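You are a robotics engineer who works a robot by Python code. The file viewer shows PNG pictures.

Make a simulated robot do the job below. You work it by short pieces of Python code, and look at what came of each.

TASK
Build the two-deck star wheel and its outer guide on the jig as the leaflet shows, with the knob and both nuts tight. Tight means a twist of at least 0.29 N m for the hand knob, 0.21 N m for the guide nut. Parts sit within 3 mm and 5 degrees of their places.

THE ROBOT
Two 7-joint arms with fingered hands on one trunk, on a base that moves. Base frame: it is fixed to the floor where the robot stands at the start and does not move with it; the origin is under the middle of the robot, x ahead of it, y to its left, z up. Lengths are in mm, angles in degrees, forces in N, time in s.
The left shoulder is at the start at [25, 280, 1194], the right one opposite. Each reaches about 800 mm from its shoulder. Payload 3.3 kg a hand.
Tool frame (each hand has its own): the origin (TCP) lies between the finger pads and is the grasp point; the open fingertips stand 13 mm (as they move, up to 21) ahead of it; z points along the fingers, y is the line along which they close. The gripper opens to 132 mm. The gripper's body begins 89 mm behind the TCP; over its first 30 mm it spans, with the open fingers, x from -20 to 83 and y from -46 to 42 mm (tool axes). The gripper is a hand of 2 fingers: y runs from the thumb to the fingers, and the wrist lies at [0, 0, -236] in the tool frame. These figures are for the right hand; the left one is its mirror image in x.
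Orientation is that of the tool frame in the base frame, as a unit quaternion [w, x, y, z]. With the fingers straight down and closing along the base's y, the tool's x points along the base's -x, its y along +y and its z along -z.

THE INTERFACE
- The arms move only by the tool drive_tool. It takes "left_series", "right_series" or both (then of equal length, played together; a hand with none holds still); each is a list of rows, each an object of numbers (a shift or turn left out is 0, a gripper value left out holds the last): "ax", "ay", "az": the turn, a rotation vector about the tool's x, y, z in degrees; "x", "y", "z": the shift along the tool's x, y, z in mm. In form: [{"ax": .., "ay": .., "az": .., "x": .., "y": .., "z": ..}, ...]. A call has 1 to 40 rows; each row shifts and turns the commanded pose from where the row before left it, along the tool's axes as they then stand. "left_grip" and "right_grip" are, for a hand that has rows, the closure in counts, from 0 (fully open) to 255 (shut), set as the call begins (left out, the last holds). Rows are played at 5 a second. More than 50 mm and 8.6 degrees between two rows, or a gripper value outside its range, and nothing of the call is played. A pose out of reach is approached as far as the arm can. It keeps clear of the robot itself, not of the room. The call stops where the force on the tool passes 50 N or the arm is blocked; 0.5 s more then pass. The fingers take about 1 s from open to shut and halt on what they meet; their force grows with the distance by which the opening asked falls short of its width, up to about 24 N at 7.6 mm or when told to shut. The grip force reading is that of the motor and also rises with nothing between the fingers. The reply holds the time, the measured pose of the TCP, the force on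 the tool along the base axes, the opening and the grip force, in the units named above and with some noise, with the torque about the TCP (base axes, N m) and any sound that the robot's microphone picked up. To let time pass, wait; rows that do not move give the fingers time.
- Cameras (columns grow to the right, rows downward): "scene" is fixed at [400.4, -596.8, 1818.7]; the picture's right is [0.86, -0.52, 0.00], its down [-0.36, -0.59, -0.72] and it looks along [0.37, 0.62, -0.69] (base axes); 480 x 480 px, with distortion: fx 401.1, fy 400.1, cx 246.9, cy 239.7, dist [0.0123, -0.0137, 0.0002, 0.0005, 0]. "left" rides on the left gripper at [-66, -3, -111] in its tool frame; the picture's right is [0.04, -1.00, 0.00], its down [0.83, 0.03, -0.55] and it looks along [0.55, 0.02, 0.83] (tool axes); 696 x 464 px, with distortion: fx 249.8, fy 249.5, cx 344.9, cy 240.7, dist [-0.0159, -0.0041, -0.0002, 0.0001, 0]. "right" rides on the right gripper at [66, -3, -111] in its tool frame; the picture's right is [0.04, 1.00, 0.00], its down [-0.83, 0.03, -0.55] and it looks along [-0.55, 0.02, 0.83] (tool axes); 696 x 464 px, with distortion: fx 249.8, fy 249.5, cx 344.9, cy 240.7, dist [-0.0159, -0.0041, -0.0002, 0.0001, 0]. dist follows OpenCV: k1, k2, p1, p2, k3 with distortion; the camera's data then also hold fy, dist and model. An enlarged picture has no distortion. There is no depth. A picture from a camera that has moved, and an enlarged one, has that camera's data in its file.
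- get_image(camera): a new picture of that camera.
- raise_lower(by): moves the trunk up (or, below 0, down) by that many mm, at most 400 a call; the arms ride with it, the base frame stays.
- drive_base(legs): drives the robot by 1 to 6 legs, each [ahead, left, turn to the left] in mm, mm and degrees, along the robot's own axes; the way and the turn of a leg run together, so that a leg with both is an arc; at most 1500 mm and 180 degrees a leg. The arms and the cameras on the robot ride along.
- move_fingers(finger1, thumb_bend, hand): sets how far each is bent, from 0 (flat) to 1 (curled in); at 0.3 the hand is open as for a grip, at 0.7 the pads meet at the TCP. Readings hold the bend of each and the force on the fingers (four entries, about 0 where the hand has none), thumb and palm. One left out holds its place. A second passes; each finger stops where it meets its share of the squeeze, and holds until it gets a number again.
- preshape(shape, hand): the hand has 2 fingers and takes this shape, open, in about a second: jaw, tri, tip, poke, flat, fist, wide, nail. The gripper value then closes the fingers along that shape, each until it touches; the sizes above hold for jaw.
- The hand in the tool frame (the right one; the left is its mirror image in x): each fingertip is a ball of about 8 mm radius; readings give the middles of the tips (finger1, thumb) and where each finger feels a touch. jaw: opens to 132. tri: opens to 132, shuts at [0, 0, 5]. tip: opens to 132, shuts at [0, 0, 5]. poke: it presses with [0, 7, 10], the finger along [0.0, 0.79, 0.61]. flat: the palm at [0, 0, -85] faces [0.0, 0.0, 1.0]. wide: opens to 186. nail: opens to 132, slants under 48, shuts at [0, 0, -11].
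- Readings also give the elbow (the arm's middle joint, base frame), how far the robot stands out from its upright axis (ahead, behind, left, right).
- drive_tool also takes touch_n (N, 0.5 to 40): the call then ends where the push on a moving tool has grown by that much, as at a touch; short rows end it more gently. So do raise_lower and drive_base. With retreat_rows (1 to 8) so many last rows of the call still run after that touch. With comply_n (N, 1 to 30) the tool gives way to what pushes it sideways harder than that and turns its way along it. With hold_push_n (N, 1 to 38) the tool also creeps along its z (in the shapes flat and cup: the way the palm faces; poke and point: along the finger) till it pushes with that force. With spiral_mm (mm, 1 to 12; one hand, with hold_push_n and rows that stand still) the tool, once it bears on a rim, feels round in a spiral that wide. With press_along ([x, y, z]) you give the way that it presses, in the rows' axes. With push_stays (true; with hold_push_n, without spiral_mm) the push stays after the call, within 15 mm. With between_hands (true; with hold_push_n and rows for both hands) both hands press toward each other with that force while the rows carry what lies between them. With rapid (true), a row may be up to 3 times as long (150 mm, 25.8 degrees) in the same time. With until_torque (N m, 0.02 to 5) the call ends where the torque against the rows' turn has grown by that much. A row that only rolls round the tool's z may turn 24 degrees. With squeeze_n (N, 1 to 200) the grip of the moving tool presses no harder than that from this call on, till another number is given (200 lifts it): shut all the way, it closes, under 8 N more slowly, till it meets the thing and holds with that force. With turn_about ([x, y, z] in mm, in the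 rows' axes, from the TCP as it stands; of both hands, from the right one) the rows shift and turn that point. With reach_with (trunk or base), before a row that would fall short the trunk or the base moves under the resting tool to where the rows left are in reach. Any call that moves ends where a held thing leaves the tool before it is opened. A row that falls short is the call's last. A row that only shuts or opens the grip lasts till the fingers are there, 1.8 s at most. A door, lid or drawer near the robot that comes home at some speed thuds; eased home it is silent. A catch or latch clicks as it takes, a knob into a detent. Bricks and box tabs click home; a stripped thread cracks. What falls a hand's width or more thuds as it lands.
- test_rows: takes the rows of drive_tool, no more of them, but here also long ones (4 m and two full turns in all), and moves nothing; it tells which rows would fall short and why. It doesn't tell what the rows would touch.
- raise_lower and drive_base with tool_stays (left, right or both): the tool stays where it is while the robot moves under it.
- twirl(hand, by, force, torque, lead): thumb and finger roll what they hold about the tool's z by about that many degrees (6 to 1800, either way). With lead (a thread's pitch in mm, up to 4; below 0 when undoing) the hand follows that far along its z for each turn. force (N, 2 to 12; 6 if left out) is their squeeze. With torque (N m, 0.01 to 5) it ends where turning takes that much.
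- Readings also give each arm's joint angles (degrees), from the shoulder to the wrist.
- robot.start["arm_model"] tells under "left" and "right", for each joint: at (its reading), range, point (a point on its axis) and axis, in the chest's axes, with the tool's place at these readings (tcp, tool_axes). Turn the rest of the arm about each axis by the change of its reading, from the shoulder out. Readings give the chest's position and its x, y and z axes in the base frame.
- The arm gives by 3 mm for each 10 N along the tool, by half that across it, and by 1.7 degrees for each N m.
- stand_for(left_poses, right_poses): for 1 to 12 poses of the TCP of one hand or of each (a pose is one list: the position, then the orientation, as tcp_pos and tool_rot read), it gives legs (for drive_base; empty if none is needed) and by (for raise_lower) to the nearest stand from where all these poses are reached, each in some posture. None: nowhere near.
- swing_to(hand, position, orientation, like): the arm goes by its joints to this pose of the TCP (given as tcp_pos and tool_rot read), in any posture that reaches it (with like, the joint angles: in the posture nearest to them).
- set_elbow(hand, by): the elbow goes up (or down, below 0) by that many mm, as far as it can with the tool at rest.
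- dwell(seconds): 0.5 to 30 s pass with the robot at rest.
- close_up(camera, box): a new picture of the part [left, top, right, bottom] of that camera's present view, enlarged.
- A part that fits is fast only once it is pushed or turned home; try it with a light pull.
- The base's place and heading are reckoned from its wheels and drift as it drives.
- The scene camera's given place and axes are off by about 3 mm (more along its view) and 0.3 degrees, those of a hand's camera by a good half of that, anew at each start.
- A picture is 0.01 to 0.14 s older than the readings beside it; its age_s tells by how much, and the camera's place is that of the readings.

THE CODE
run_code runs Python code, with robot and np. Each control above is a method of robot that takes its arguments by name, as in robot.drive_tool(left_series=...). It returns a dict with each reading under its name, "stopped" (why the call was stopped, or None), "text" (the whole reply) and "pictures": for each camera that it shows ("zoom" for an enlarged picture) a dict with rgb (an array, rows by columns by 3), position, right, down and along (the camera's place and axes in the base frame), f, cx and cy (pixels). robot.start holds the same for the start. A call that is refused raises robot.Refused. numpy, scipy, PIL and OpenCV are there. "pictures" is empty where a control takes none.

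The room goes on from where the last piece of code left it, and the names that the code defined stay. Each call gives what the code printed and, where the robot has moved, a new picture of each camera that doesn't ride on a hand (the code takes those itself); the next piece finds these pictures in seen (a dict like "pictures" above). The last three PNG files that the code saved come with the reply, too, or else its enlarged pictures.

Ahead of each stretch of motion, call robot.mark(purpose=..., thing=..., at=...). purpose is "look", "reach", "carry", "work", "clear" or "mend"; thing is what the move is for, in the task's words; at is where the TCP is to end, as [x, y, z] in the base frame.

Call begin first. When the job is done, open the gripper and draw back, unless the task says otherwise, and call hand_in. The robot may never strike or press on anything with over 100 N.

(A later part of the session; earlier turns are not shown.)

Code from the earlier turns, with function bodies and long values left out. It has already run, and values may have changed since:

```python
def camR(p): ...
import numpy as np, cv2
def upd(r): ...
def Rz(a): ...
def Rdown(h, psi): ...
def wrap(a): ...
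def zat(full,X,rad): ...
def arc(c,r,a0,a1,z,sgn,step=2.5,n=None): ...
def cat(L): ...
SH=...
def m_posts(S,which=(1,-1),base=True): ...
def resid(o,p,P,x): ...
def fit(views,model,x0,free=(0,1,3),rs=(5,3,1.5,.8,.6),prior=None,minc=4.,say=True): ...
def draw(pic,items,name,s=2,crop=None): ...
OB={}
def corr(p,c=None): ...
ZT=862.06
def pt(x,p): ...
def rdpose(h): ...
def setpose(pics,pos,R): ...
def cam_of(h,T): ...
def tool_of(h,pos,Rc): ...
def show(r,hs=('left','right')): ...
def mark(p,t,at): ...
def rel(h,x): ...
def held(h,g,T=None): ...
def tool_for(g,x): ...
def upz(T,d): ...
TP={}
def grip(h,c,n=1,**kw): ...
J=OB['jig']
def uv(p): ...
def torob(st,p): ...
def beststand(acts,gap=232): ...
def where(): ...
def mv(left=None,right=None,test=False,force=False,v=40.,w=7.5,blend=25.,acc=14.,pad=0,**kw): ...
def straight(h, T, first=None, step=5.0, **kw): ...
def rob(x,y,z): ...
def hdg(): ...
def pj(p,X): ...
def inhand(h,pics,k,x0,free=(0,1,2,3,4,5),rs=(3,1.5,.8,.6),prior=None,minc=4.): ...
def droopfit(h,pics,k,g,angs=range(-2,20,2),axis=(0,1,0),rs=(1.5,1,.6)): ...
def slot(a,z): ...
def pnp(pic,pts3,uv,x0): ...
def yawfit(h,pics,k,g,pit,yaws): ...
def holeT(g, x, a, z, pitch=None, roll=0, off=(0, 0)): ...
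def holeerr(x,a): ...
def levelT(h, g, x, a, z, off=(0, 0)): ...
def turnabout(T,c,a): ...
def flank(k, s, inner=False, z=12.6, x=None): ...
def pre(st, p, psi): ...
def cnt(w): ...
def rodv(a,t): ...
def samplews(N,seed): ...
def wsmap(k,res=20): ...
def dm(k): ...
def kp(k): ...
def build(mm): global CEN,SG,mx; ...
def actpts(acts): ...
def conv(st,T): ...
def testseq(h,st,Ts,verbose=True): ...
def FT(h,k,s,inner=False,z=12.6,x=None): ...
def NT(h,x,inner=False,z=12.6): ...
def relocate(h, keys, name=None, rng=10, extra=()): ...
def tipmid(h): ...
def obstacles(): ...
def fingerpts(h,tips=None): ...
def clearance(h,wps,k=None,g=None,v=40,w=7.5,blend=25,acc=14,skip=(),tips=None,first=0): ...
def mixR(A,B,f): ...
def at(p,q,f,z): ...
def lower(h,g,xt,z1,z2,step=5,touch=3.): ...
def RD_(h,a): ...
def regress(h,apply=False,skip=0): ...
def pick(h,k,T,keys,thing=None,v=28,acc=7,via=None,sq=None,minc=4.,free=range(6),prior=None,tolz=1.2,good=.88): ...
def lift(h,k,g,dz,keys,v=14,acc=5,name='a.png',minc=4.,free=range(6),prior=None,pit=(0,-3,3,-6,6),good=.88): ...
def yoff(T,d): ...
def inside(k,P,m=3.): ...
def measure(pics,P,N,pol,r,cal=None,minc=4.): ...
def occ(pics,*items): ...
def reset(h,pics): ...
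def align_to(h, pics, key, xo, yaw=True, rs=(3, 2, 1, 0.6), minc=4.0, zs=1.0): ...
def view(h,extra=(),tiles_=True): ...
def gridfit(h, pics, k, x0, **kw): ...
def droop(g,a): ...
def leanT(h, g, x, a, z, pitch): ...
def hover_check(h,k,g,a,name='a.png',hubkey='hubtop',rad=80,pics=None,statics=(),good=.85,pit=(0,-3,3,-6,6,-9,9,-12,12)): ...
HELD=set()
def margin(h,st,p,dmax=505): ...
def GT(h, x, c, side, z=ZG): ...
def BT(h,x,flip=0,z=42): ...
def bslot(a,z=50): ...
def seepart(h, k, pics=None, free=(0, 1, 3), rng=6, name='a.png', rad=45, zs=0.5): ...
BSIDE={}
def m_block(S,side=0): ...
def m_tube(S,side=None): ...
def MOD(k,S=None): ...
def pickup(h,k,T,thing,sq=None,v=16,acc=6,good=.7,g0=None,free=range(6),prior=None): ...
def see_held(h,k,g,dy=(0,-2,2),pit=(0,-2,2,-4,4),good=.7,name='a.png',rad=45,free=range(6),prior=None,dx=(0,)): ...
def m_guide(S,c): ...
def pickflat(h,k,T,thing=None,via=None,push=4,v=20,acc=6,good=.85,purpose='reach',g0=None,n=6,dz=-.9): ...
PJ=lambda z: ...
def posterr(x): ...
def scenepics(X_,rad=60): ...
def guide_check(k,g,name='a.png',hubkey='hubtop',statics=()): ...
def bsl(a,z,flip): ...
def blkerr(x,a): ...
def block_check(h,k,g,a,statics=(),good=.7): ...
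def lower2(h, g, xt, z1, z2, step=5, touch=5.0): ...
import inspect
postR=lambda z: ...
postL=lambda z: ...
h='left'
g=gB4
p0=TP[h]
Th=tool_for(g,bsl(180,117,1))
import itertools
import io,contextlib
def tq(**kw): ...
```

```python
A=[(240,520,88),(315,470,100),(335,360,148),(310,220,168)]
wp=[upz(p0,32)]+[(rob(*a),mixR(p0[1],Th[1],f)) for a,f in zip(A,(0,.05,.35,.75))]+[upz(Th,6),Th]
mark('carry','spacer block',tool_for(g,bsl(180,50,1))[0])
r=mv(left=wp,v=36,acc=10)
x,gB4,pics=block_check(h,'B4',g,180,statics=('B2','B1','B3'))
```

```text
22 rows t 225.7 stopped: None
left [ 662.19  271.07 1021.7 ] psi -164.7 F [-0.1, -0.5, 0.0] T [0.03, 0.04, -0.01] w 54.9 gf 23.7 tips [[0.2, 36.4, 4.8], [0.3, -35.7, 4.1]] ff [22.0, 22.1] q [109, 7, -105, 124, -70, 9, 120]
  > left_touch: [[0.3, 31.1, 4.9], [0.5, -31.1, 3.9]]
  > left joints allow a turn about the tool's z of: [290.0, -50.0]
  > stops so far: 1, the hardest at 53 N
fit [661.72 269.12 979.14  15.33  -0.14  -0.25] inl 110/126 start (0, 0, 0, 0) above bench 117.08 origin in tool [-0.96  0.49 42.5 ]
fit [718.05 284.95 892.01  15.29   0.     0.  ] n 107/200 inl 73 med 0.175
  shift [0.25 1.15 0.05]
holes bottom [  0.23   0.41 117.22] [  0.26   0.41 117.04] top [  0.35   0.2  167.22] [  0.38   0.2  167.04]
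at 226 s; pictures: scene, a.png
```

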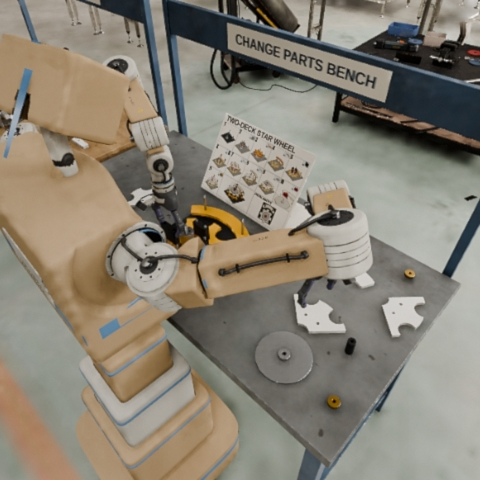

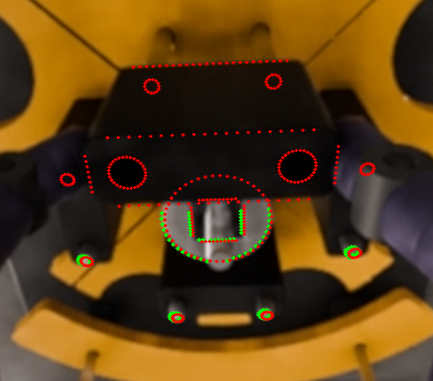

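```python
g=gB4
pics_n=pics
r,zb=lower2(h,g,bsl(180,50,1),112,48.8,step=5,touch=5.)
pics=view(h);reset(h,pics);occ(pics)
draw(pics[0],[(MOD('B4'),bsl(180,50,1)),(MOD('hubtop'),OB['hub'])],'a.png',s=2,crop=60)
draw(pics_n[0],[(MOD('GY'),OB['GY']),(MOD('posts'),OB['posts'])],'b.png',s=3,crop=40)
```

```text
t 229.5 stopped: stopped in row 15 (left hand): the force on the tool changed by as much as was asked; the commanded pose now lies on the row's line, as far along as the tool got
left [663.4  271.85 954.4 ] psi -164.7 F [-0.3, -0.8, 1.6] T [-0.06, -0.04, -0.01] w 54.9 gf 23.8 tips [[0.2, 36.4, 4.8], [0.3, -35.7, 4.1]] ff [23.0, 22.8] q [99, 4, -112, 118, -68, -2, 115]
  > left_touch: [[-0.7, 30.8, 4.7], [0.4, -31.0, 4.2]]
  > left joints allow a turn about the tool's z of: [290.0, -60.0]
  > stops so far: 1, the hardest at 53 N
  > stopped in row 15 (left hand): the force on the tool changed by as much as was asked; the commanded pose now lies on the row's line, as far along as the tool got
part bottom by readings 49.9
at 230 s; pictures: scene, a.png, b.png
```

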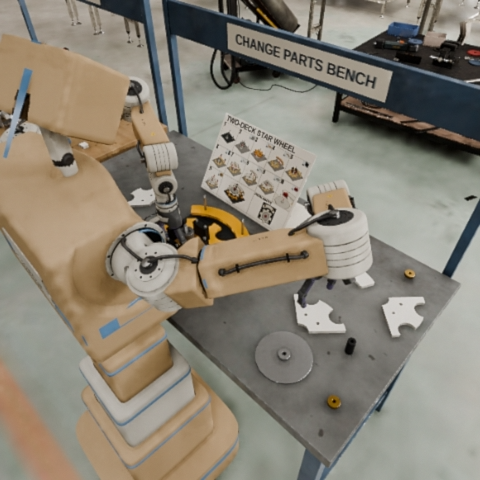

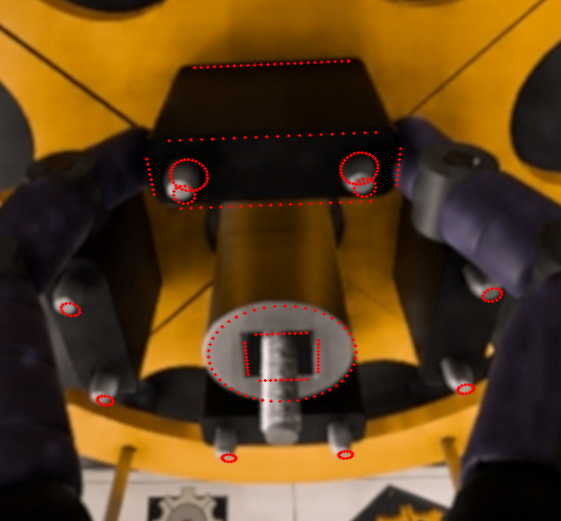

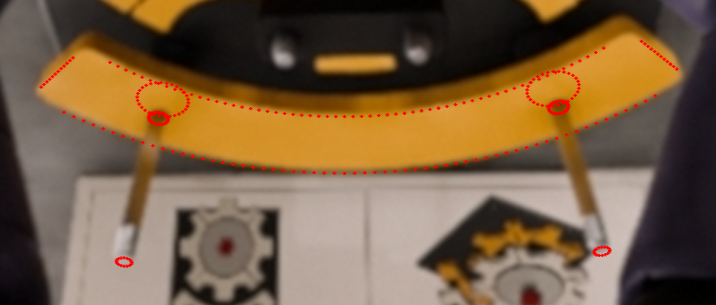

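```python
OB['B4']=bsl(180,50,1)
TL=(pt(OB['T1'],[0,0,42]),RD_('left',80));U=upz(TP['left'],52)
wl=[U,(rob(305,240,142),mixR(U[1],TL[1],.4)),(rob(285,385,108),mixR(U[1],TL[1],.9)),upz(TL,52)]
TP['right']=rdpose('right')
TR=(pt(OB['T2'],[0,0,42]),Rdown('right',hdg()-90));wr=[upz(TR,52)]
print(clearance('left',wl,first=12),clearance('right',wr))
print(tq(left=wl,right=wr,v=36,acc=12))
PL=(pt(postL(50),[0,0,42]),RD_('left',60))
testseq('left',None,wl+[TL,upz(TL,35),(rob(320,420,110),TL[1]),(rob(410,300,170),PL[1]),upz(PL,80),PL])
```

```text
clearance {'fingers': (22.5, 'pin', 15)}
clearance {'fingers': (43.0, 'T2', 59)}
22.5 43.0
(True, '19 rows; every row is in reach')
every row is in reach
at 230 s; pictures: scene
```

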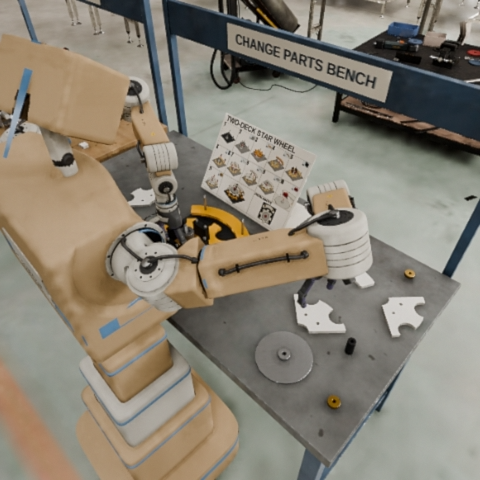

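```python
mark('clear','spacer block',U[0])
grip('left',cnt(74));HELD.discard('B4')
mark('reach','spacer tubes',TL[0])
r=mv(left=wl,right=wr,v=36,acc=12,right_grip=cnt(48))
pl=seepart('left','T1',free=(0,1),name='a.png',rad=35)
pr=seepart('right','T2',free=(0,1),name='b.png',rad=35)
```

```text
t 230.5 stopped: None
left [663.6  271.94 954.1 ] psi -164.7 F [0.4, 0.9, 0.3] T [-0.01, 0.03, 0.03] w 74.4 gf 0.1 tips [[0.3, 44.8, 4.4], [0.0, -47.0, 5.0]] ff [0.0, 0.0] q [99, 4, -112, 118, -68, -2, 116]
  > left_mean force: [-0.27, 0.0, 1.36]
  > right_mean force: [-0.09, -0.07, -0.04]
  > left joints allow a turn about the tool's z of: [290.0, -60.0]
  > stops so far: 1, the hardest at 53 N
19 rows t 235.5 stopped: None
left [548.35 612.34 956.  ] psi 95.4 F [-1.0, 0.3, -0.8] T [-0.08, -0.01, 0.02] w 74.3 gf 0.1 tips [[0.3, 44.8, 4.4], [0.0, -47.0, 5.0]] ff [0.1, 0.0] q [116, 87, -130, 128, -78, -8, -56]
right [ 927.12 -253.45  956.9 ] psi -78.0 F [0.0, 0.1, 0.0] T [0.0, -0.04, 0.0] w 47.1 gf 0.0 tips [[-0.3, 32.0, 5.5], [0.0, -32.1, 5.0]] ff [0.0, 0.1] q [103, 51, -126, 76, -66, 14, -64]
  > left joints allow a turn about the tool's z of: [110.0, -220.0]
  > right joints allow a turn about the tool's z of: [240.0, -110.0]
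  > stops so far: 1, the hardest at 53 N
T1 [547.81 609.01 858.2    0.     0.     0.  ] inl 64/70 moved [-0.73  0.67 -3.86  0.    0.    0.  ]
T2 [ 926.08 -252.86  859.35    0.      0.      0.  ] inl 64/70 moved [-1.46  1.64 -2.71  0.    0.    0.  ]
at 236 s; pictures: scene, a.png, b.png
```

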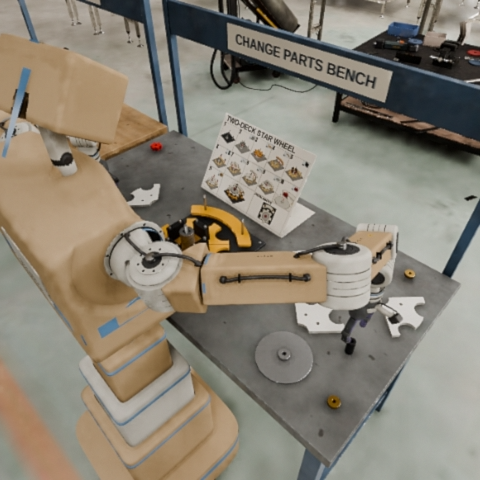

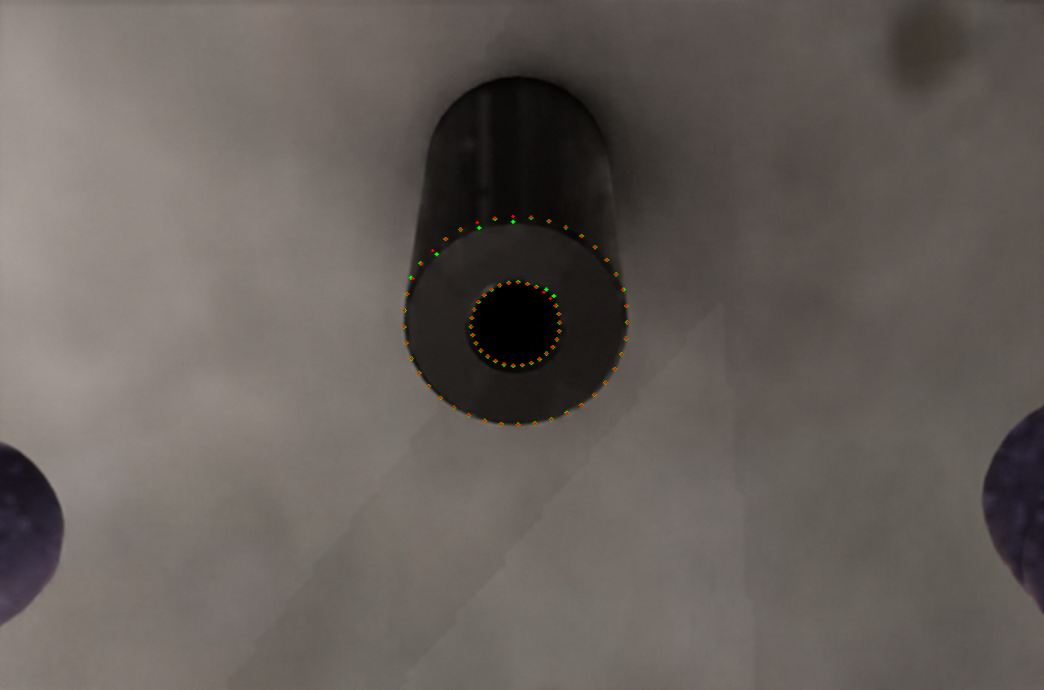

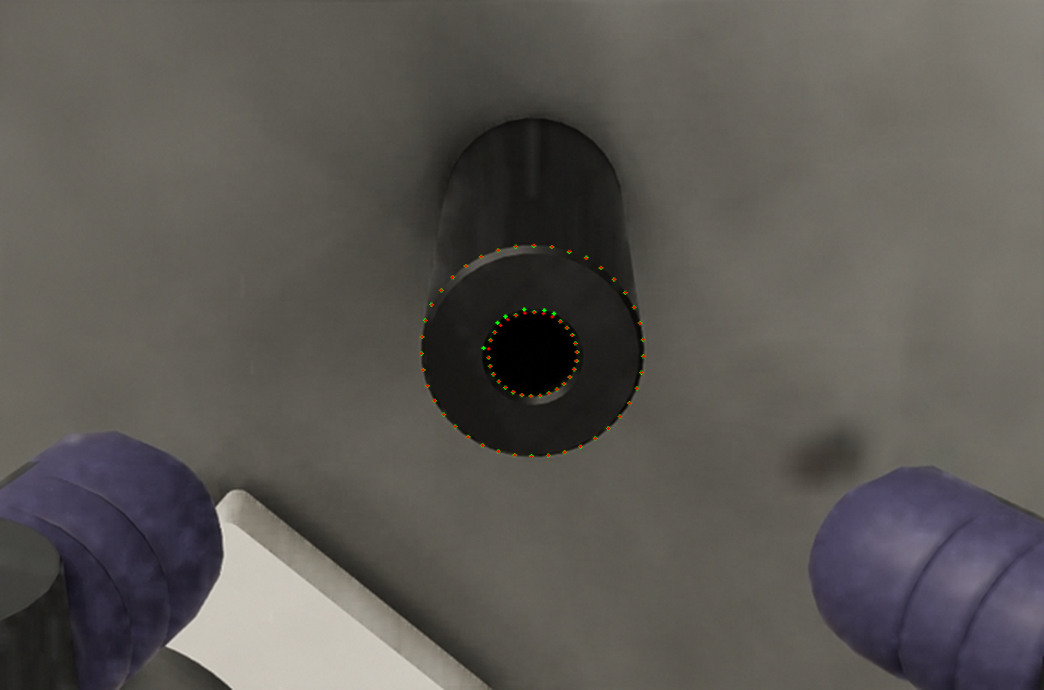

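```python
def m_tube(S,side=None):
    c=S.get('tc',.5)
    L=[(*arc((0,0),S['tR'],0,360,S['tz']-c,1,n=40),0),(*arc((0,0),S['thr'],0,360,S['tz']-c,-1,n=30),2)]
    if side is not None:L.append((*arc((0,0),S['tR'],side-65,side+65,c,1,n=24),0))
    return cat(L)
SH['thr']=4.5
for hh,k,P_ in(('left','T1',pl),('right','T2',pr)):
    TP[hh]=tool_of(hh,P_[0]['position'],camR(P_[0]));print(TP[hh][0],rdpose(hh)[0])
    c=P_[0]['position']-OB[k][:3];BSIDE[k]=np.degrees(np.arctan2(c[1],c[0]))
    for tR in(11.0,11.1,11.2,11.3,11.4):
      for thr in(4.4,4.5):
        S=dict(SH,tR=tR,thr=thr);M=MOD(k,S)
        x,O=fit(P_,M,OB[k],free=(0,1),rs=(3,2,1.2,.8,.6),minc=1.5,say=False);e=resid(O[0],corr(P_[0]),M[0],x)
        print(k,tR,thr,x[:2],'inl',(np.abs(e)<.1).sum(),(np.abs(e)<.2).sum(),len(e))
```

```text
[548.2  611.45 955.36] [548.35 612.34 956.  ]
T1 11.0 4.4 [548.   610.67] inl 29 45 94
T1 11.0 4.5 [547.74 610.46] inl 27 28 94
T1 11.1 4.4 [547.89 610.6 ] inl 35 50 94
T1 11.1 4.5 [547.76 610.51] inl 32 50 94
T1 11.2 4.4 [547.83 610.5 ] inl 44 65 94
T1 11.2 4.5 [547.77 610.47] inl 48 79 94
T1 11.3 4.4 [547.77 610.42] inl 59 81 94
T1 11.3 4.5 [547.76 610.43] inl 77 84 94
T1 11.4 4.4 [547.79 610.36] inl 52 84 94
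T1 11.4 4.5 [547.75 610.41] inl 58 86 94
[ 926.33 -253.87  957.21] [ 927.12 -253.45  956.9 ]
T2 11.0 4.4 [ 926.35 -254.22] inl 40 55 93
T2 11.0 4.5 [ 926.33 -254.2 ] inl 36 54 92
T2 11.1 4.4 [ 926.34 -254.12] inl 34 48 94
T2 11.1 4.5 [ 926.32 -254.11] inl 37 51 94
T2 11.2 4.4 [ 926.34 -253.99] inl 38 52 94
T2 11.2 4.5 [ 926.32 -253.99] inl 36 55 94
T2 11.3 4.4 [ 926.34 -253.88] inl 45 61 94
T2 11.3 4.5 [ 926.32 -253.86] inl 47 74 94
T2 11.4 4.4 [ 926.31 -253.76] inl 61 84 94
T2 11.4 4.5 [ 926.31 -253.76] inl 81 88 94
at 236 s; pictures: none, as the robot has not moved
```

```python
SH['tR']=11.35
OB['T1'][:2]=[547.76,610.42];OB['T2'][:2]=[926.31,-253.8]
TL=(pt(OB['T1'],[0,0,42]),TL[1]);TR=(pt(OB['T2'],[0,0,42]),TR[1])
TL=(TL[0]-TL[1]@np.array([0,tipmid('left')*.5,0]),TL[1])
mark('reach','spacer tubes',TL[0])
r=mv(left=[upz(TL,22),TL],right=[upz(TR,22),TR],v=14,acc=6,blend=10,left_grip=cnt(46),quiet=True)
r=upd(robot.drive_tool(left_series=[dict(x=0)],right_series=[dict(x=0)],left_grip=255,right_grip=255));show(r)
xl,gT1,pl=see_held('left','T1',rel('left',OB['T1']),dy=(tipmid('left'),0,-2,2),pit=(0,),free=(0,1,2,4,5),name='a.png',rad=35)
xr,gT2,pr=see_held('right','T2',rel('right',OB['T2']),dy=(tipmid('right'),0,-2,2),pit=(0,),free=(0,1,2,4,5),name='b.png',rad=35)
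HELD|={'T1','T2'}
```

```text
t 239.9 stopped: None
left [547.57 607.75 904.9 ] psi 94.9 F [-0.5, -0.1, 0.6] T [0.02, -0.04, -0.02] w 18.0 gf 24.2 tips [[-0.1, 17.7, 4.7], [0.1, -13.3, 3.6]] ff [21.9, 21.9] q [99, 83, -127, 123, -65, -14, -60]
right [ 927.24 -251.85  904.2 ] psi -78.1 F [0.1, 0.4, -0.2] T [0.01, -0.01, 0.0] w 18.4 gf 10.9 tips [[0.2, 16.0, 3.9], [-0.3, -14.5, 3.9]] ff [15.9, 16.4] q [93, 50, -124, 73, -60, 11, -65]
  > left_mean force: [0.07, 0.16, 0.01]
  > left_touch: [[0.0, 12.8, 4.4], [0.4, -8.3, 3.8]]
  > right_mean force: [-0.01, -0.1, 0.11]
  > right_touch: [[2.0, 10.9, 3.5], [1.4, -9.7, 3.6]]
  > left joints allow a turn about the tool's z of: [110.0, -230.0]
  > right joints allow a turn about the tool's z of: [250.0, -110.0]
  > stops so far: 1, the hardest at 53 N
fit [547.31 607.89 860.79  -0.4   -2.07   1.28] inl 63/84 start (np.float64(2.1999999999999993), 0, 0, 0) above bench -1.27 origin in tool [-0.29  0.75 44.1 ]
fit [ 928.17 -255.54  864.54    0.16   -0.67    0.02] inl 72/89 start (np.float64(0.75), 0, 0, 0) above bench 2.48 origin in tool [ 3.72 -0.79 39.93]
at 240 s; pictures: scene, a.png, b.png
```

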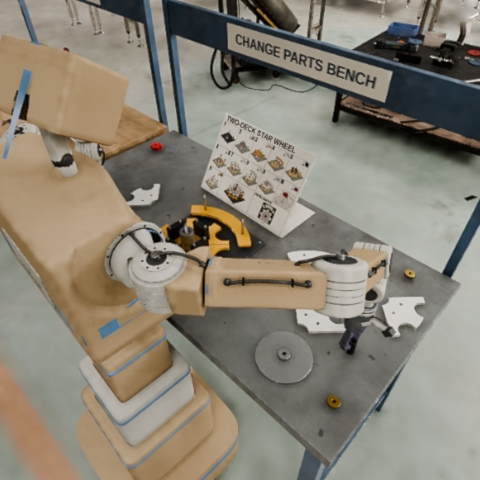

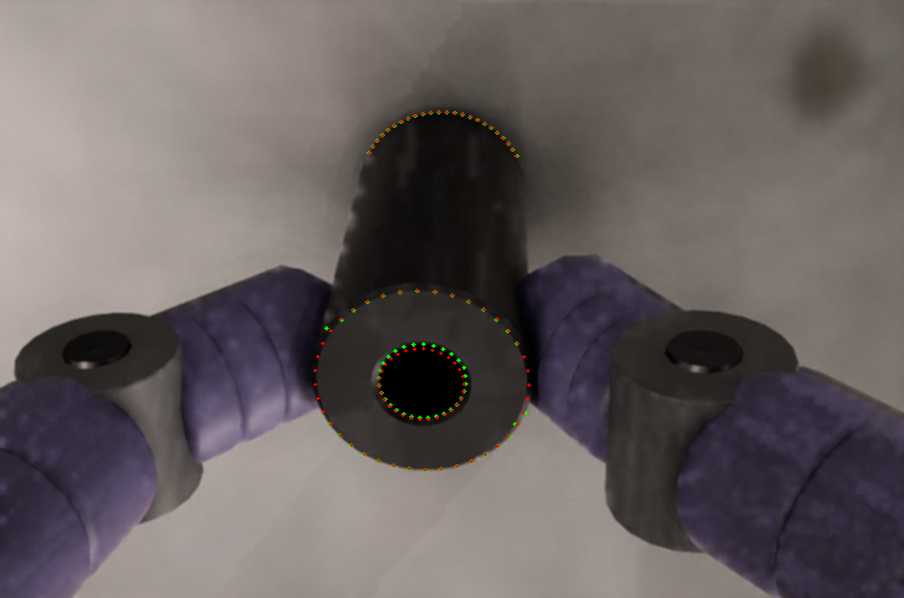

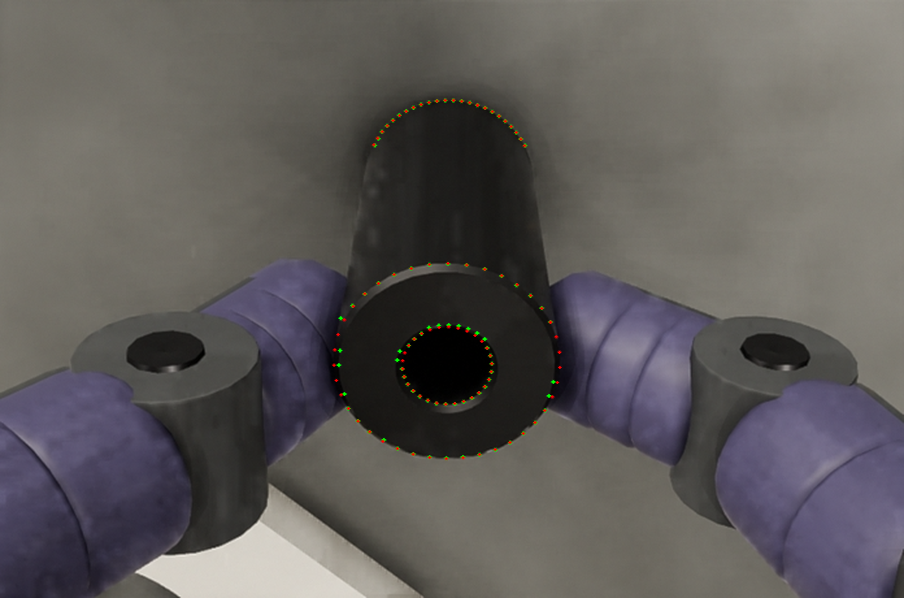

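```python
r=robot.get_image(camera='right');print(r['text'][:1500])
```

```text
taken
at 240 s; pictures: none, as the robot has not moved
```

```python
for hh,k,P_ in(('left','T1',pl),('right','T2',pr)):
    x0=OB[k].copy();x,g_,Oy=gridfit(hh,P_,k,x0,dy=(0,-2,2),dx=(0,2,-2),free=(0,1,4,5),minc=1.5);globals()['g'+k]=g_
stE=np.array([-374,-258,50.])
def tubeT(h,g,xp,psi):
    # tool pose with the tube upright on xp and the camera heading psi (table)
    a=np.array(xp,float);a[3]=0;T0=tool_for(g,a);c=cam_of(h,T0)[0]-T0[0];a[3]=wrap(J[3]+psi-np.degrees(np.arctan2(c[1],c[0])));return tool_for(g,a),a
Th,xt=tubeT('left',gT1,postL(126),55);p0=TP['left']
wl=[upz(p0,32),(rob(315,425,105),p0[1]),(rob(400,310,172),mixR(p0[1],Th[1],.7)),upz(Th,6),Th]
ThR,xtR=tubeT('right',gT2,postR(134),-40);PR=conv(stE,ThR);wr=[upz(TP['right'],45),PR]
clearance('left',wl[:-1],'T1',gT1,first=3);clearance('right',wr,'T2',gT2,first=3)
print(tq(left=wl,right=wr,v=32,acc=10),uv(PR[0]))
```

```text
fit [547.29 608.26 862.06   0.    -2.04   0.44] inl 60/87 start (0, 0, 0, 0) above bench 0.00 origin in tool [-0.66  0.74 42.83]
fit [ 928.04 -254.9   862.06    0.     -1.     -1.44] inl 59/87 start (0, 2, 0, 0) above bench -0.00 origin in tool [ 3.06 -0.79 42.41]
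clearance {'fingers': (44.1, 'post', 53), 'part': (14.7, 'post', 53)}
clearance {'fingers': (45.6, 'W1', 3), 'part': (42.8, 'W1', 3)}
(True, '17 rows; every row is in reach') [ 122.4  -406.81]
at 240 s; pictures: scene
```

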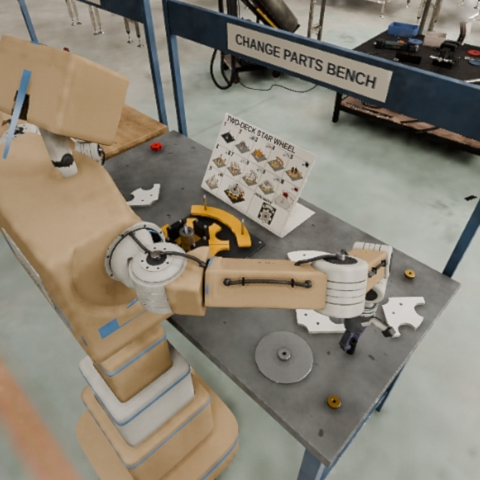

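```python
r=upd(robot.dwell(seconds=0.5));show(r)
xr,g_,pr=see_held('right','T2',gT2,dy=(0,),pit=(0,),free=(0,1,4,5),name='b.png',rad=35)
```

```text
t 240.4 stopped: None
left [547.57 607.75 905.  ] psi 94.9 F [-0.4, 0.1, 0.1] T [-0.01, -0.01, -0.01] w 18.0 gf 24.3 tips [[-0.1, 17.7, 4.7], [0.1, -13.3, 3.6]] ff [21.9, 21.9] q [99, 83, -127, 123, -65, -14, -60]
right [ 927.24 -251.85  904.2 ] psi -78.1 F [-0.4, 0.4, -0.4] T [0.04, 0.01, 0.04] w 17.9 gf 10.1 tips [[-0.1, 16.1, 5.6], [-0.2, -16.3, 4.0]] ff [8.6, 9.1] q [93, 50, -124, 73, -60, 11, -65]
  > left_mean force: [0.16, -0.18, 0.0]
  > left_touch: [[-0.2, 13.6, 4.3], [-0.1, -8.2, 4.3]]
  > right_mean force: [-0.16, 0.28, 0.12]
  > right_touch: [[1.5, 10.9, 4.7], [1.1, -9.7, 3.6]]
  > stops so far: 1, the hardest at 53 N
fit [ 928.03 -254.57  862.11   -0.     -0.55   -0.33] inl 51/90 start (0, 0, 0, 0) above bench 0.05 origin in tool [ 2.74 -0.84 42.41]
at 240 s; pictures: scene, b.png
```

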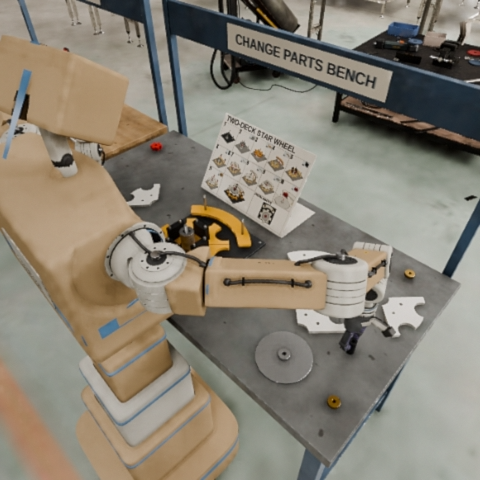

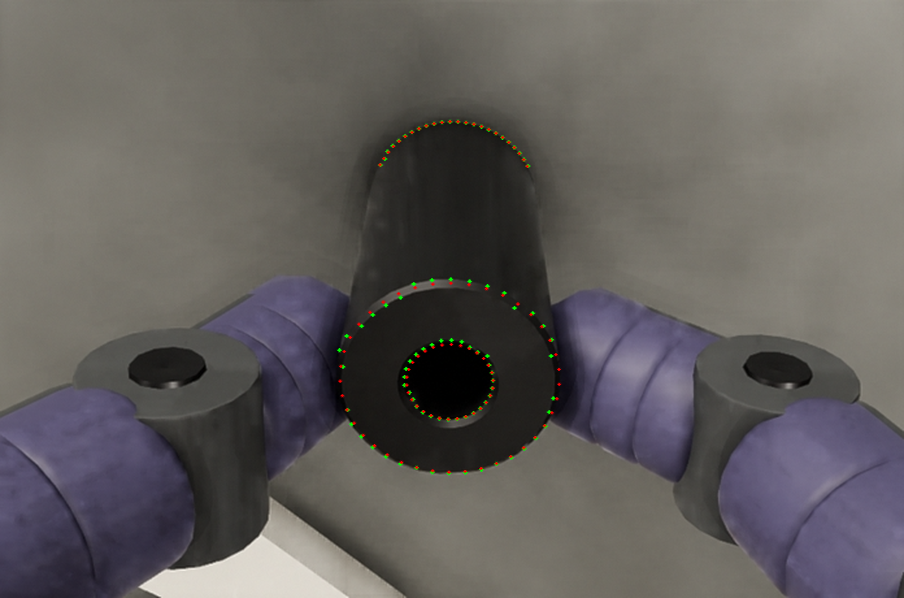

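```python
h='right'
T=(TP[h][0]+TP[h][1]@np.array([2.8,-.5,0]),TP[h][1])
mark('mend','spacer tube',T[0])
r=upd(robot.drive_tool(right_series=[dict(x=0),dict(x=2.8,y=-.5)],right_grip=cnt(31)));TP[h]=rdpose(h);show(r,(h,))
r=grip(h,255,n=4)
OB['T2'][:2]=[928.0,-254.6]
xr,gT2,pr=see_held('right','T2',rel(h,OB['T2']),dy=(0,2,-2),dx=(0,2,-2),pit=(0,),free=(0,1,4,5),name='b.png',rad=35)
```

```text
t 241.9 stopped: None
right [ 928.38 -255.57  905.  ] psi -78.0 F [0.0, 0.1, 0.5] T [0.0, -0.01, 0.03] w 31.3 gf 0.1 tips [[-0.3, 23.6, 4.8], [0.0, -24.0, 4.1]] ff [0.0, 0.0] q [93, 50, -124, 72, -60, 11, -66]
  > left_touch: [[0.1, 12.7, 3.6], [0.1, -9.2, 4.9]]
  > right joints allow a turn about the tool's z of: [250.0, -110.0]
  > stops so far: 1, the hardest at 53 N
t 243.5 stopped: None
right [ 928.18 -255.56  904.6 ] psi -78.0 F [-0.3, 0.3, 0.2] T [0.02, 0.01, -0.04] w 19.3 gf 24.0 tips [[-0.2, 15.6, 4.1], [0.1, -16.0, 3.9]] ff [21.2, 21.2] q [93, 50, -124, 72, -60, 11, -66]
  > left_mean force: [-0.02, 0.15, 0.2]
  > left_touch: [[-0.1, 13.2, 4.1], [-0.8, -8.2, 4.1]]
  > right_mean force: [0.18, 0.21, 0.21]
  > right_touch: [[-1.5, 11.4, 4.1], [0.8, -11.2, 3.7]]
  > right joints allow a turn about the tool's z of: [250.0, -110.0]
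  > stops so far: 1, the hardest at 53 N
fit [ 928.69 -254.18  861.48    0.07   -0.74   -1.15] inl 59/88 start (0, 0, 0, 0) above bench -0.58 origin in tool [-0.96 -0.84 42.94]
at 244 s; pictures: scene, b.png
```

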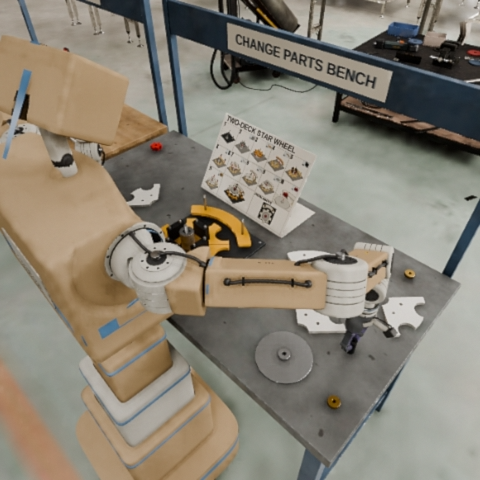

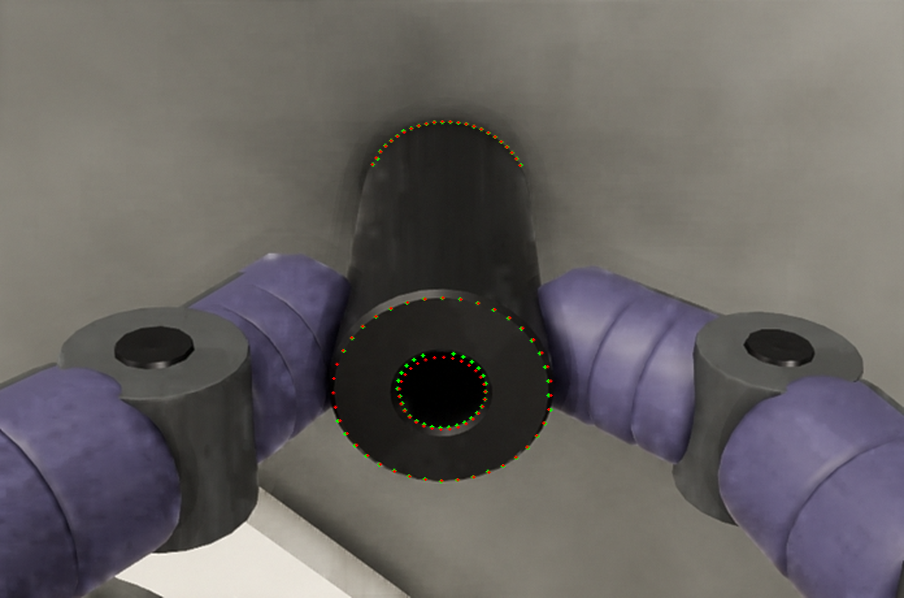

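```python
def m_tube(S,side=None):
    c=.6;R=S['tR']
    if side is None:return cat([(*arc((0,0),R,0,360,S['tz']-c,1,n=40),0),(*arc((0,0),S['thr'],0,360,S['tz']-c,-1,n=30),2)])
    L=[(*arc((0,0),R,side+110,side+250,S['tz']-c,1,n=30),0),(*arc((0,0),S['thr'],side+100,side+260,S['tz']-c,-1,n=14),2),(*arc((0,0),R,side-75,side+75,c,1,n=30),0)]
    return cat(L)
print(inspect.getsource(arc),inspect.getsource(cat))
for hh,k,P_ in(('left','T1',pl),('right','T2',pr)):
    g_=globals()['g'+k];TP[hh]=tool_of(hh,P_[0]['position'],camR(P_[0]));x0=held(hh,g_);x0[2]=ZT
    x,g_,Oy=gridfit(hh,P_,k,x0,dy=(0,-1,1),dx=(0,1,-1),free=(0,1,4,5),minc=1.5);globals()['g'+k]=g_
    draw(P_[-1],[(MOD(k),x,Oy)],'a.png' if hh=='left' else 'b.png',s=1)
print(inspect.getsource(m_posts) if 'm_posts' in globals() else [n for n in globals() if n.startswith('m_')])
```

```text
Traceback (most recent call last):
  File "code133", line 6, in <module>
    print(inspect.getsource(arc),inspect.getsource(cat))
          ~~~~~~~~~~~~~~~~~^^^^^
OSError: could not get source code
at 244 s; pictures: none, as the robot has not moved
```

```python
print([np.array(a)[:2] for a in arc((0,0),10,0,90,5,1,n=3)]);print([a[:3] for a in m_tube(SH,0)])
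for hh,k,P_ in(('left','T1',pl),('right','T2',pr)):
    g_=globals()['g'+k];TP[hh]=tool_of(hh,P_[0]['position'],camR(P_[0]));x0=held(hh,g_);x0[2]=ZT
    x,g_,Oy=gridfit(hh,P_,k,x0,dy=(0,-1,1),dx=(0,1,-1),free=(0,1,4,5),minc=1.5);globals()['g'+k]=g_
    draw(P_[-1],[(MOD(k),x,Oy)],'a.png' if hh=='left' else 'b.png',s=1)
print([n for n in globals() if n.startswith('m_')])
```

```text
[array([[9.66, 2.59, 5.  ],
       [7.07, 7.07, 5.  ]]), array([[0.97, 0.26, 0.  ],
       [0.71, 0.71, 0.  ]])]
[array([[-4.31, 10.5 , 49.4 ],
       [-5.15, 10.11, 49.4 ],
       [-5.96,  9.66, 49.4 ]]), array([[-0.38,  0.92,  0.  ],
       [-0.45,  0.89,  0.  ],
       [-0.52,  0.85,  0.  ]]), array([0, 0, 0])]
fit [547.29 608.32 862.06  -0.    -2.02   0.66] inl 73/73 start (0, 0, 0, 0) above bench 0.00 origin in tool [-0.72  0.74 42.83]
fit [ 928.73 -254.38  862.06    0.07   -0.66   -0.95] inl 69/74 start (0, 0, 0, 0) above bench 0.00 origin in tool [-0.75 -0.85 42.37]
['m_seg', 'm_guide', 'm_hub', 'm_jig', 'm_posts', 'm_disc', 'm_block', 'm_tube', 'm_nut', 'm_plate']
at 244 s; pictures: a.png, b.png
```

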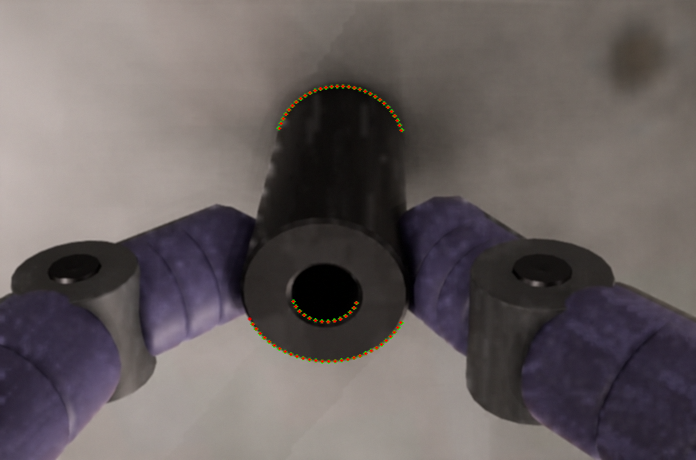

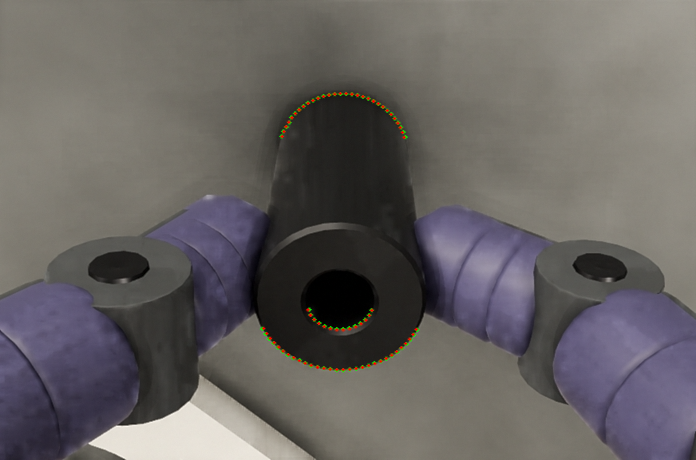

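```python
Th,xt=tubeT('left',gT1,postL(126),55);p0=TP['left']
wl=[upz(p0,32),(rob(315,425,105),p0[1]),(rob(400,310,172),mixR(p0[1],Th[1],.7)),upz(Th,6),Th]
ThR,xtR=tubeT('right',gT2,postR(134),-40);PR=conv(stE,ThR);wr=[upz(TP['right'],45),PR]
mark('carry','spacer tubes',tubeT('left',gT1,postL(50),55)[0][0])
r=mv(left=wl,right=wr,v=32,acc=10)
h='left'
def tube_check(h,k,g,pf,statics=()):
    x,g,pics=see_held(h,k,g,dy=(0,-1,1),dx=(0,1,-1),pit=(0,-2,2),free=(0,1,4,5),name=None,good=.85)
    occ(pics,(k,x),*[(s,OB[s]) for s in statics])
    return x,g,pics
x,gT1,pics=tube_check(h,'T1',gT1,postL)
z=zat(pics[0],postL(60)[:3],50);setpose([z],pics[0]['position'],camR(pics[0]))
draw(z,[(MOD('T1'),x),(MOD('GY'),OB['GY'])],'a.png',s=1.5);draw(pics[0],[(MOD('T1'),x),(MOD('GY'),OB['GY']),(MOD('hubtop'),OB['hub'])],'b.png',s=2)
```

```text
17 rows t 248.0 stopped: None
left [ 847.65  416.91 1029.8 ] psi 76.5 F [0.9, 0.2, -0.1] T [0.01, -0.01, -0.02] w 17.0 gf 23.7 tips [[-1.1, 17.3, 4.2], [0.5, -16.1, 3.7]] ff [21.9, 21.9] q [108, 10, -123, 68, -70, 29, -59]
right [ 945.16  -76.31 1037.8 ] psi -79.5 F [0.4, -0.4, 0.4] T [0.01, -0.02, 0.0] w 19.3 gf 24.3 tips [[-0.2, 15.6, 4.1], [0.1, -16.0, 3.9]] ff [21.2, 21.1] q [110, 28, -121, 77, -72, 22, -41]
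  > left_touch: [[-0.5, 11.8, 4.1], [0.6, -9.8, 3.5]]
  > right_touch: [[-0.9, 10.9, 4.1], [0.8, -10.3, 4.4]]
  > left joints allow a turn about the tool's z of: [130.0, -240.0]
  > right joints allow a turn about the tool's z of: [220.0, -140.0]
  > stops so far: 1, the hardest at 53 N
fit [845.82 418.46 986.96 -18.49   1.17  -0.12] inl 73/74 start (0, 0, 0, 0) above bench 124.90 origin in tool [-1.    1.01 42.84]
at 248 s; pictures: scene, a.png, b.png
```

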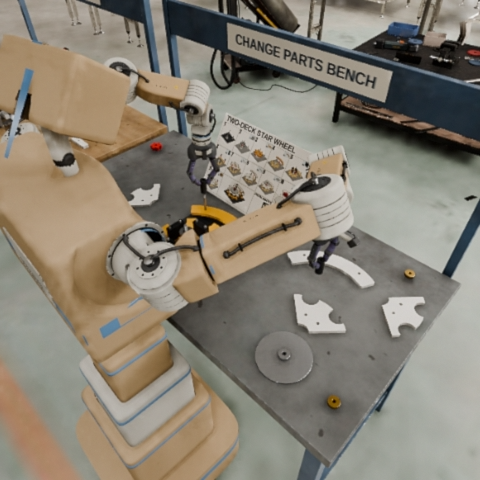

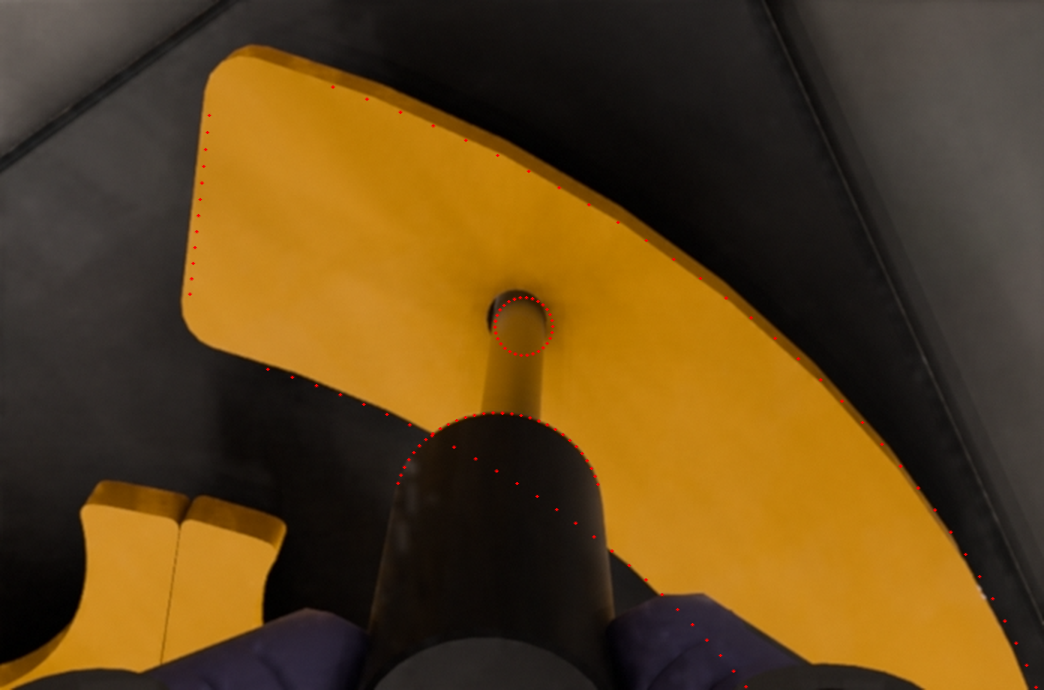

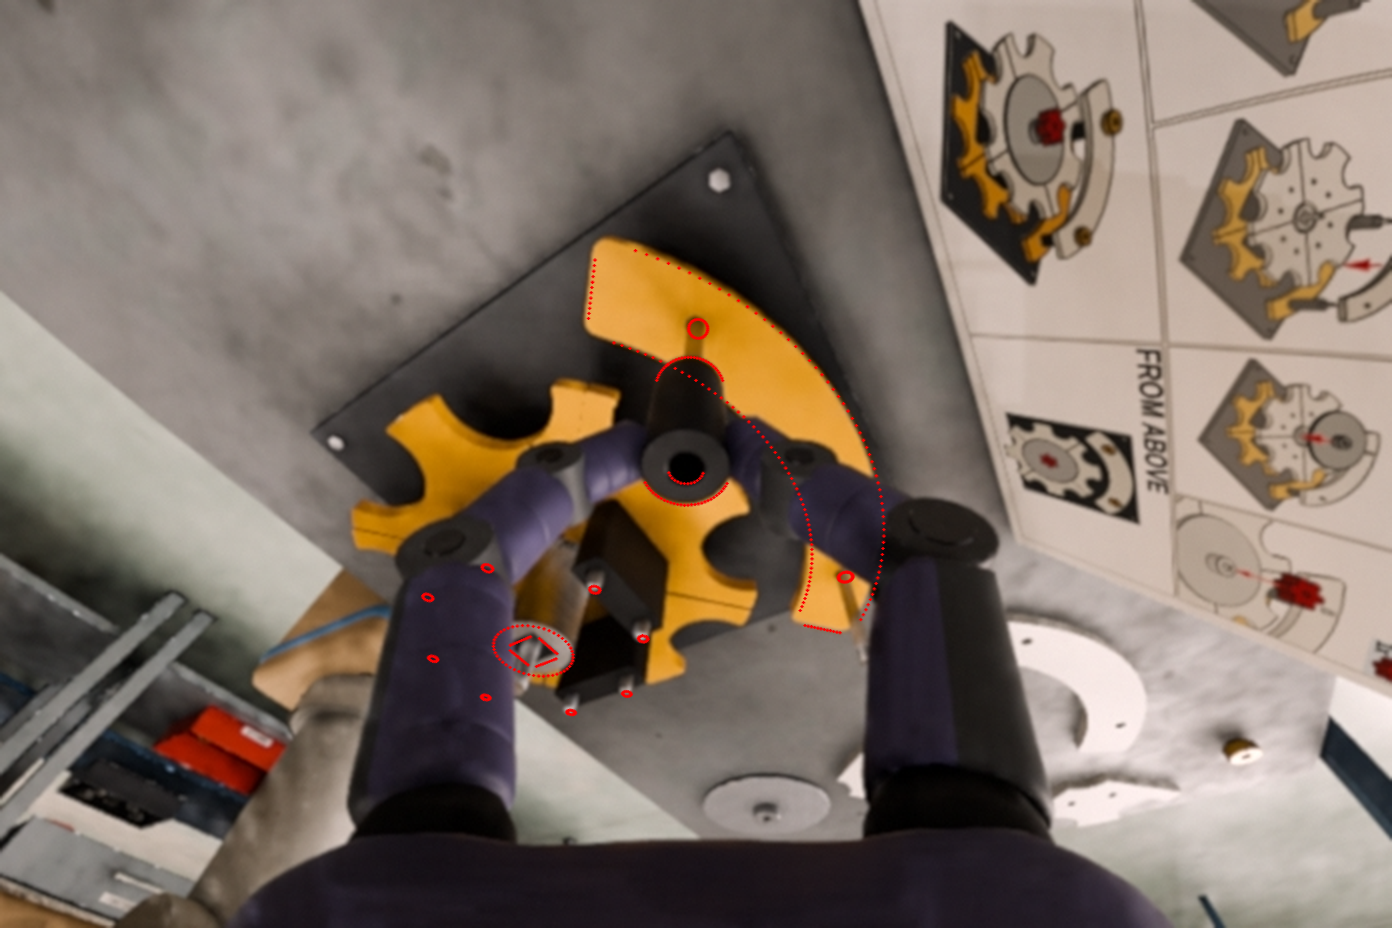

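```python
def m_post(side,z0=55,z1=78,foot=True):
    P=[];N=[]
    for s in(1,-1):
        n=Rz(side+s*86.5)@np.array([1.,0,0])
        for zz in np.linspace(z0,z1,14):P.append(n*4+[0,0,zz-50]);N.append(n)
    L=[(np.array(P),np.array(N),0)]
    if foot:L.append((*arc((0,0),SH['hr'],side-80,side+80,0,-1,n=20),2))
    return cat(L)
def post_align(h,k,g,pics,pf,name='a.png'):
    x=held(h,g);xg,Og=fit(pics,MOD('GY'),OB['GY'],free=(0,1,2,3),rs=(3,2,1,.6),prior={2:.7,3:.5},minc=4.)
    s=1 if pf is postL else -1;ph=pt(xg,[157.7,s*91,10]);print('guide hole - nominal',ph-pf(50)[:3])
    z=zat(pics[0],pf(62)[:3],30);setpose([z],pics[0]['position'],camR(pics[0]));z['caps']=pics[0]['caps'];z['occ']=pics[0].get('occ',[])
    c=pics[0]['position']-ph;M=m_post(np.degrees(np.arctan2(c[1],c[0])));xp,Op=fit([z],M,np.r_[ph,0,0,0],free=(0,1),rs=(1.5,1,.6),minc=1.5)
    print('post - nominal',xp[:3]-pf(50)[:3]);draw(z,[(M,xp,Op[0]),(MOD(k),x)],name,s=1.3)
    d=pf(50)[:3]-xp[:3];TP[h]=(TP[h][0]+d,TP[h][1]);setpose(pics,pics[0]['position']+d,camR(pics[0]));x=held(h,g)
    print('tube bottom off the post',x[:2]-pf(0)[:2],'top',pt(x,[0,0,50])[:2]-pf(0)[:2],'height',x[2]-ZT);return x
x=post_align(h,'T1',gT1,pics,postL)
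```

```text
fit [716.35 287.41 900.45  15.13   0.     0.  ] n 137/204 inl 114 med 0.066
guide hole - nominal [-1.13  0.85 -1.61]
fit [845.33 416.36 910.45   0.     0.     0.  ] n 48/48 inl 39 med 0.151
post - nominal [-0.63  0.78 -1.61]
tube bottom off the post [0.49 2.11] top [1.49 1.88] height 126.51018774885188
at 248 s; pictures: a.png
```

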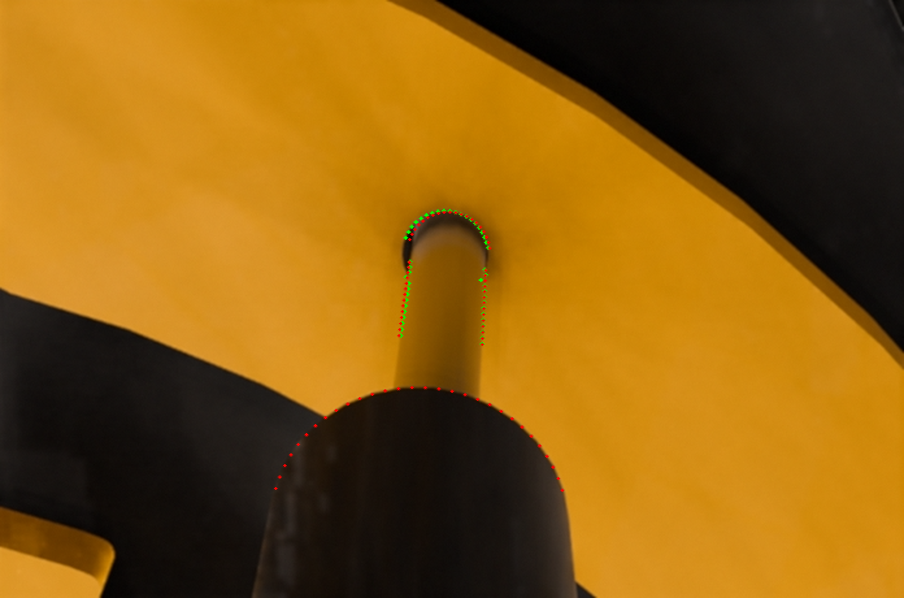

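```python
g=gT1;xt=postL(50);xt[3]=x[3]
r,zb=lower2(h,g,xt,121,48.8,step=5,touch=5.)
```

```text
t 251.9 stopped: None
left [847.2  413.62 953.3 ] psi 76.4 F [-2.6, 0.4, 0.8] T [0.06, 0.03, -0.04] w 16.8 gf 24.2 tips [[-1.1, 17.3, 4.2], [0.0, -14.3, 4.0]] ff [23.5, 21.7] q [99, 10, -124, 66, -63, 21, -57]
  > left_touch: [[-0.2, 11.6, 4.1], [-0.3, -9.5, 3.8]]
  > right_touch: [[-1.2, 10.7, 4.5], [0.9, -10.8, 4.7]]
  > left joints allow a turn about the tool's z of: [130.0, -240.0]
  > stops so far: 1, the hardest at 53 N
part bottom by readings 48.4
at 252 s; pictures: scene
```

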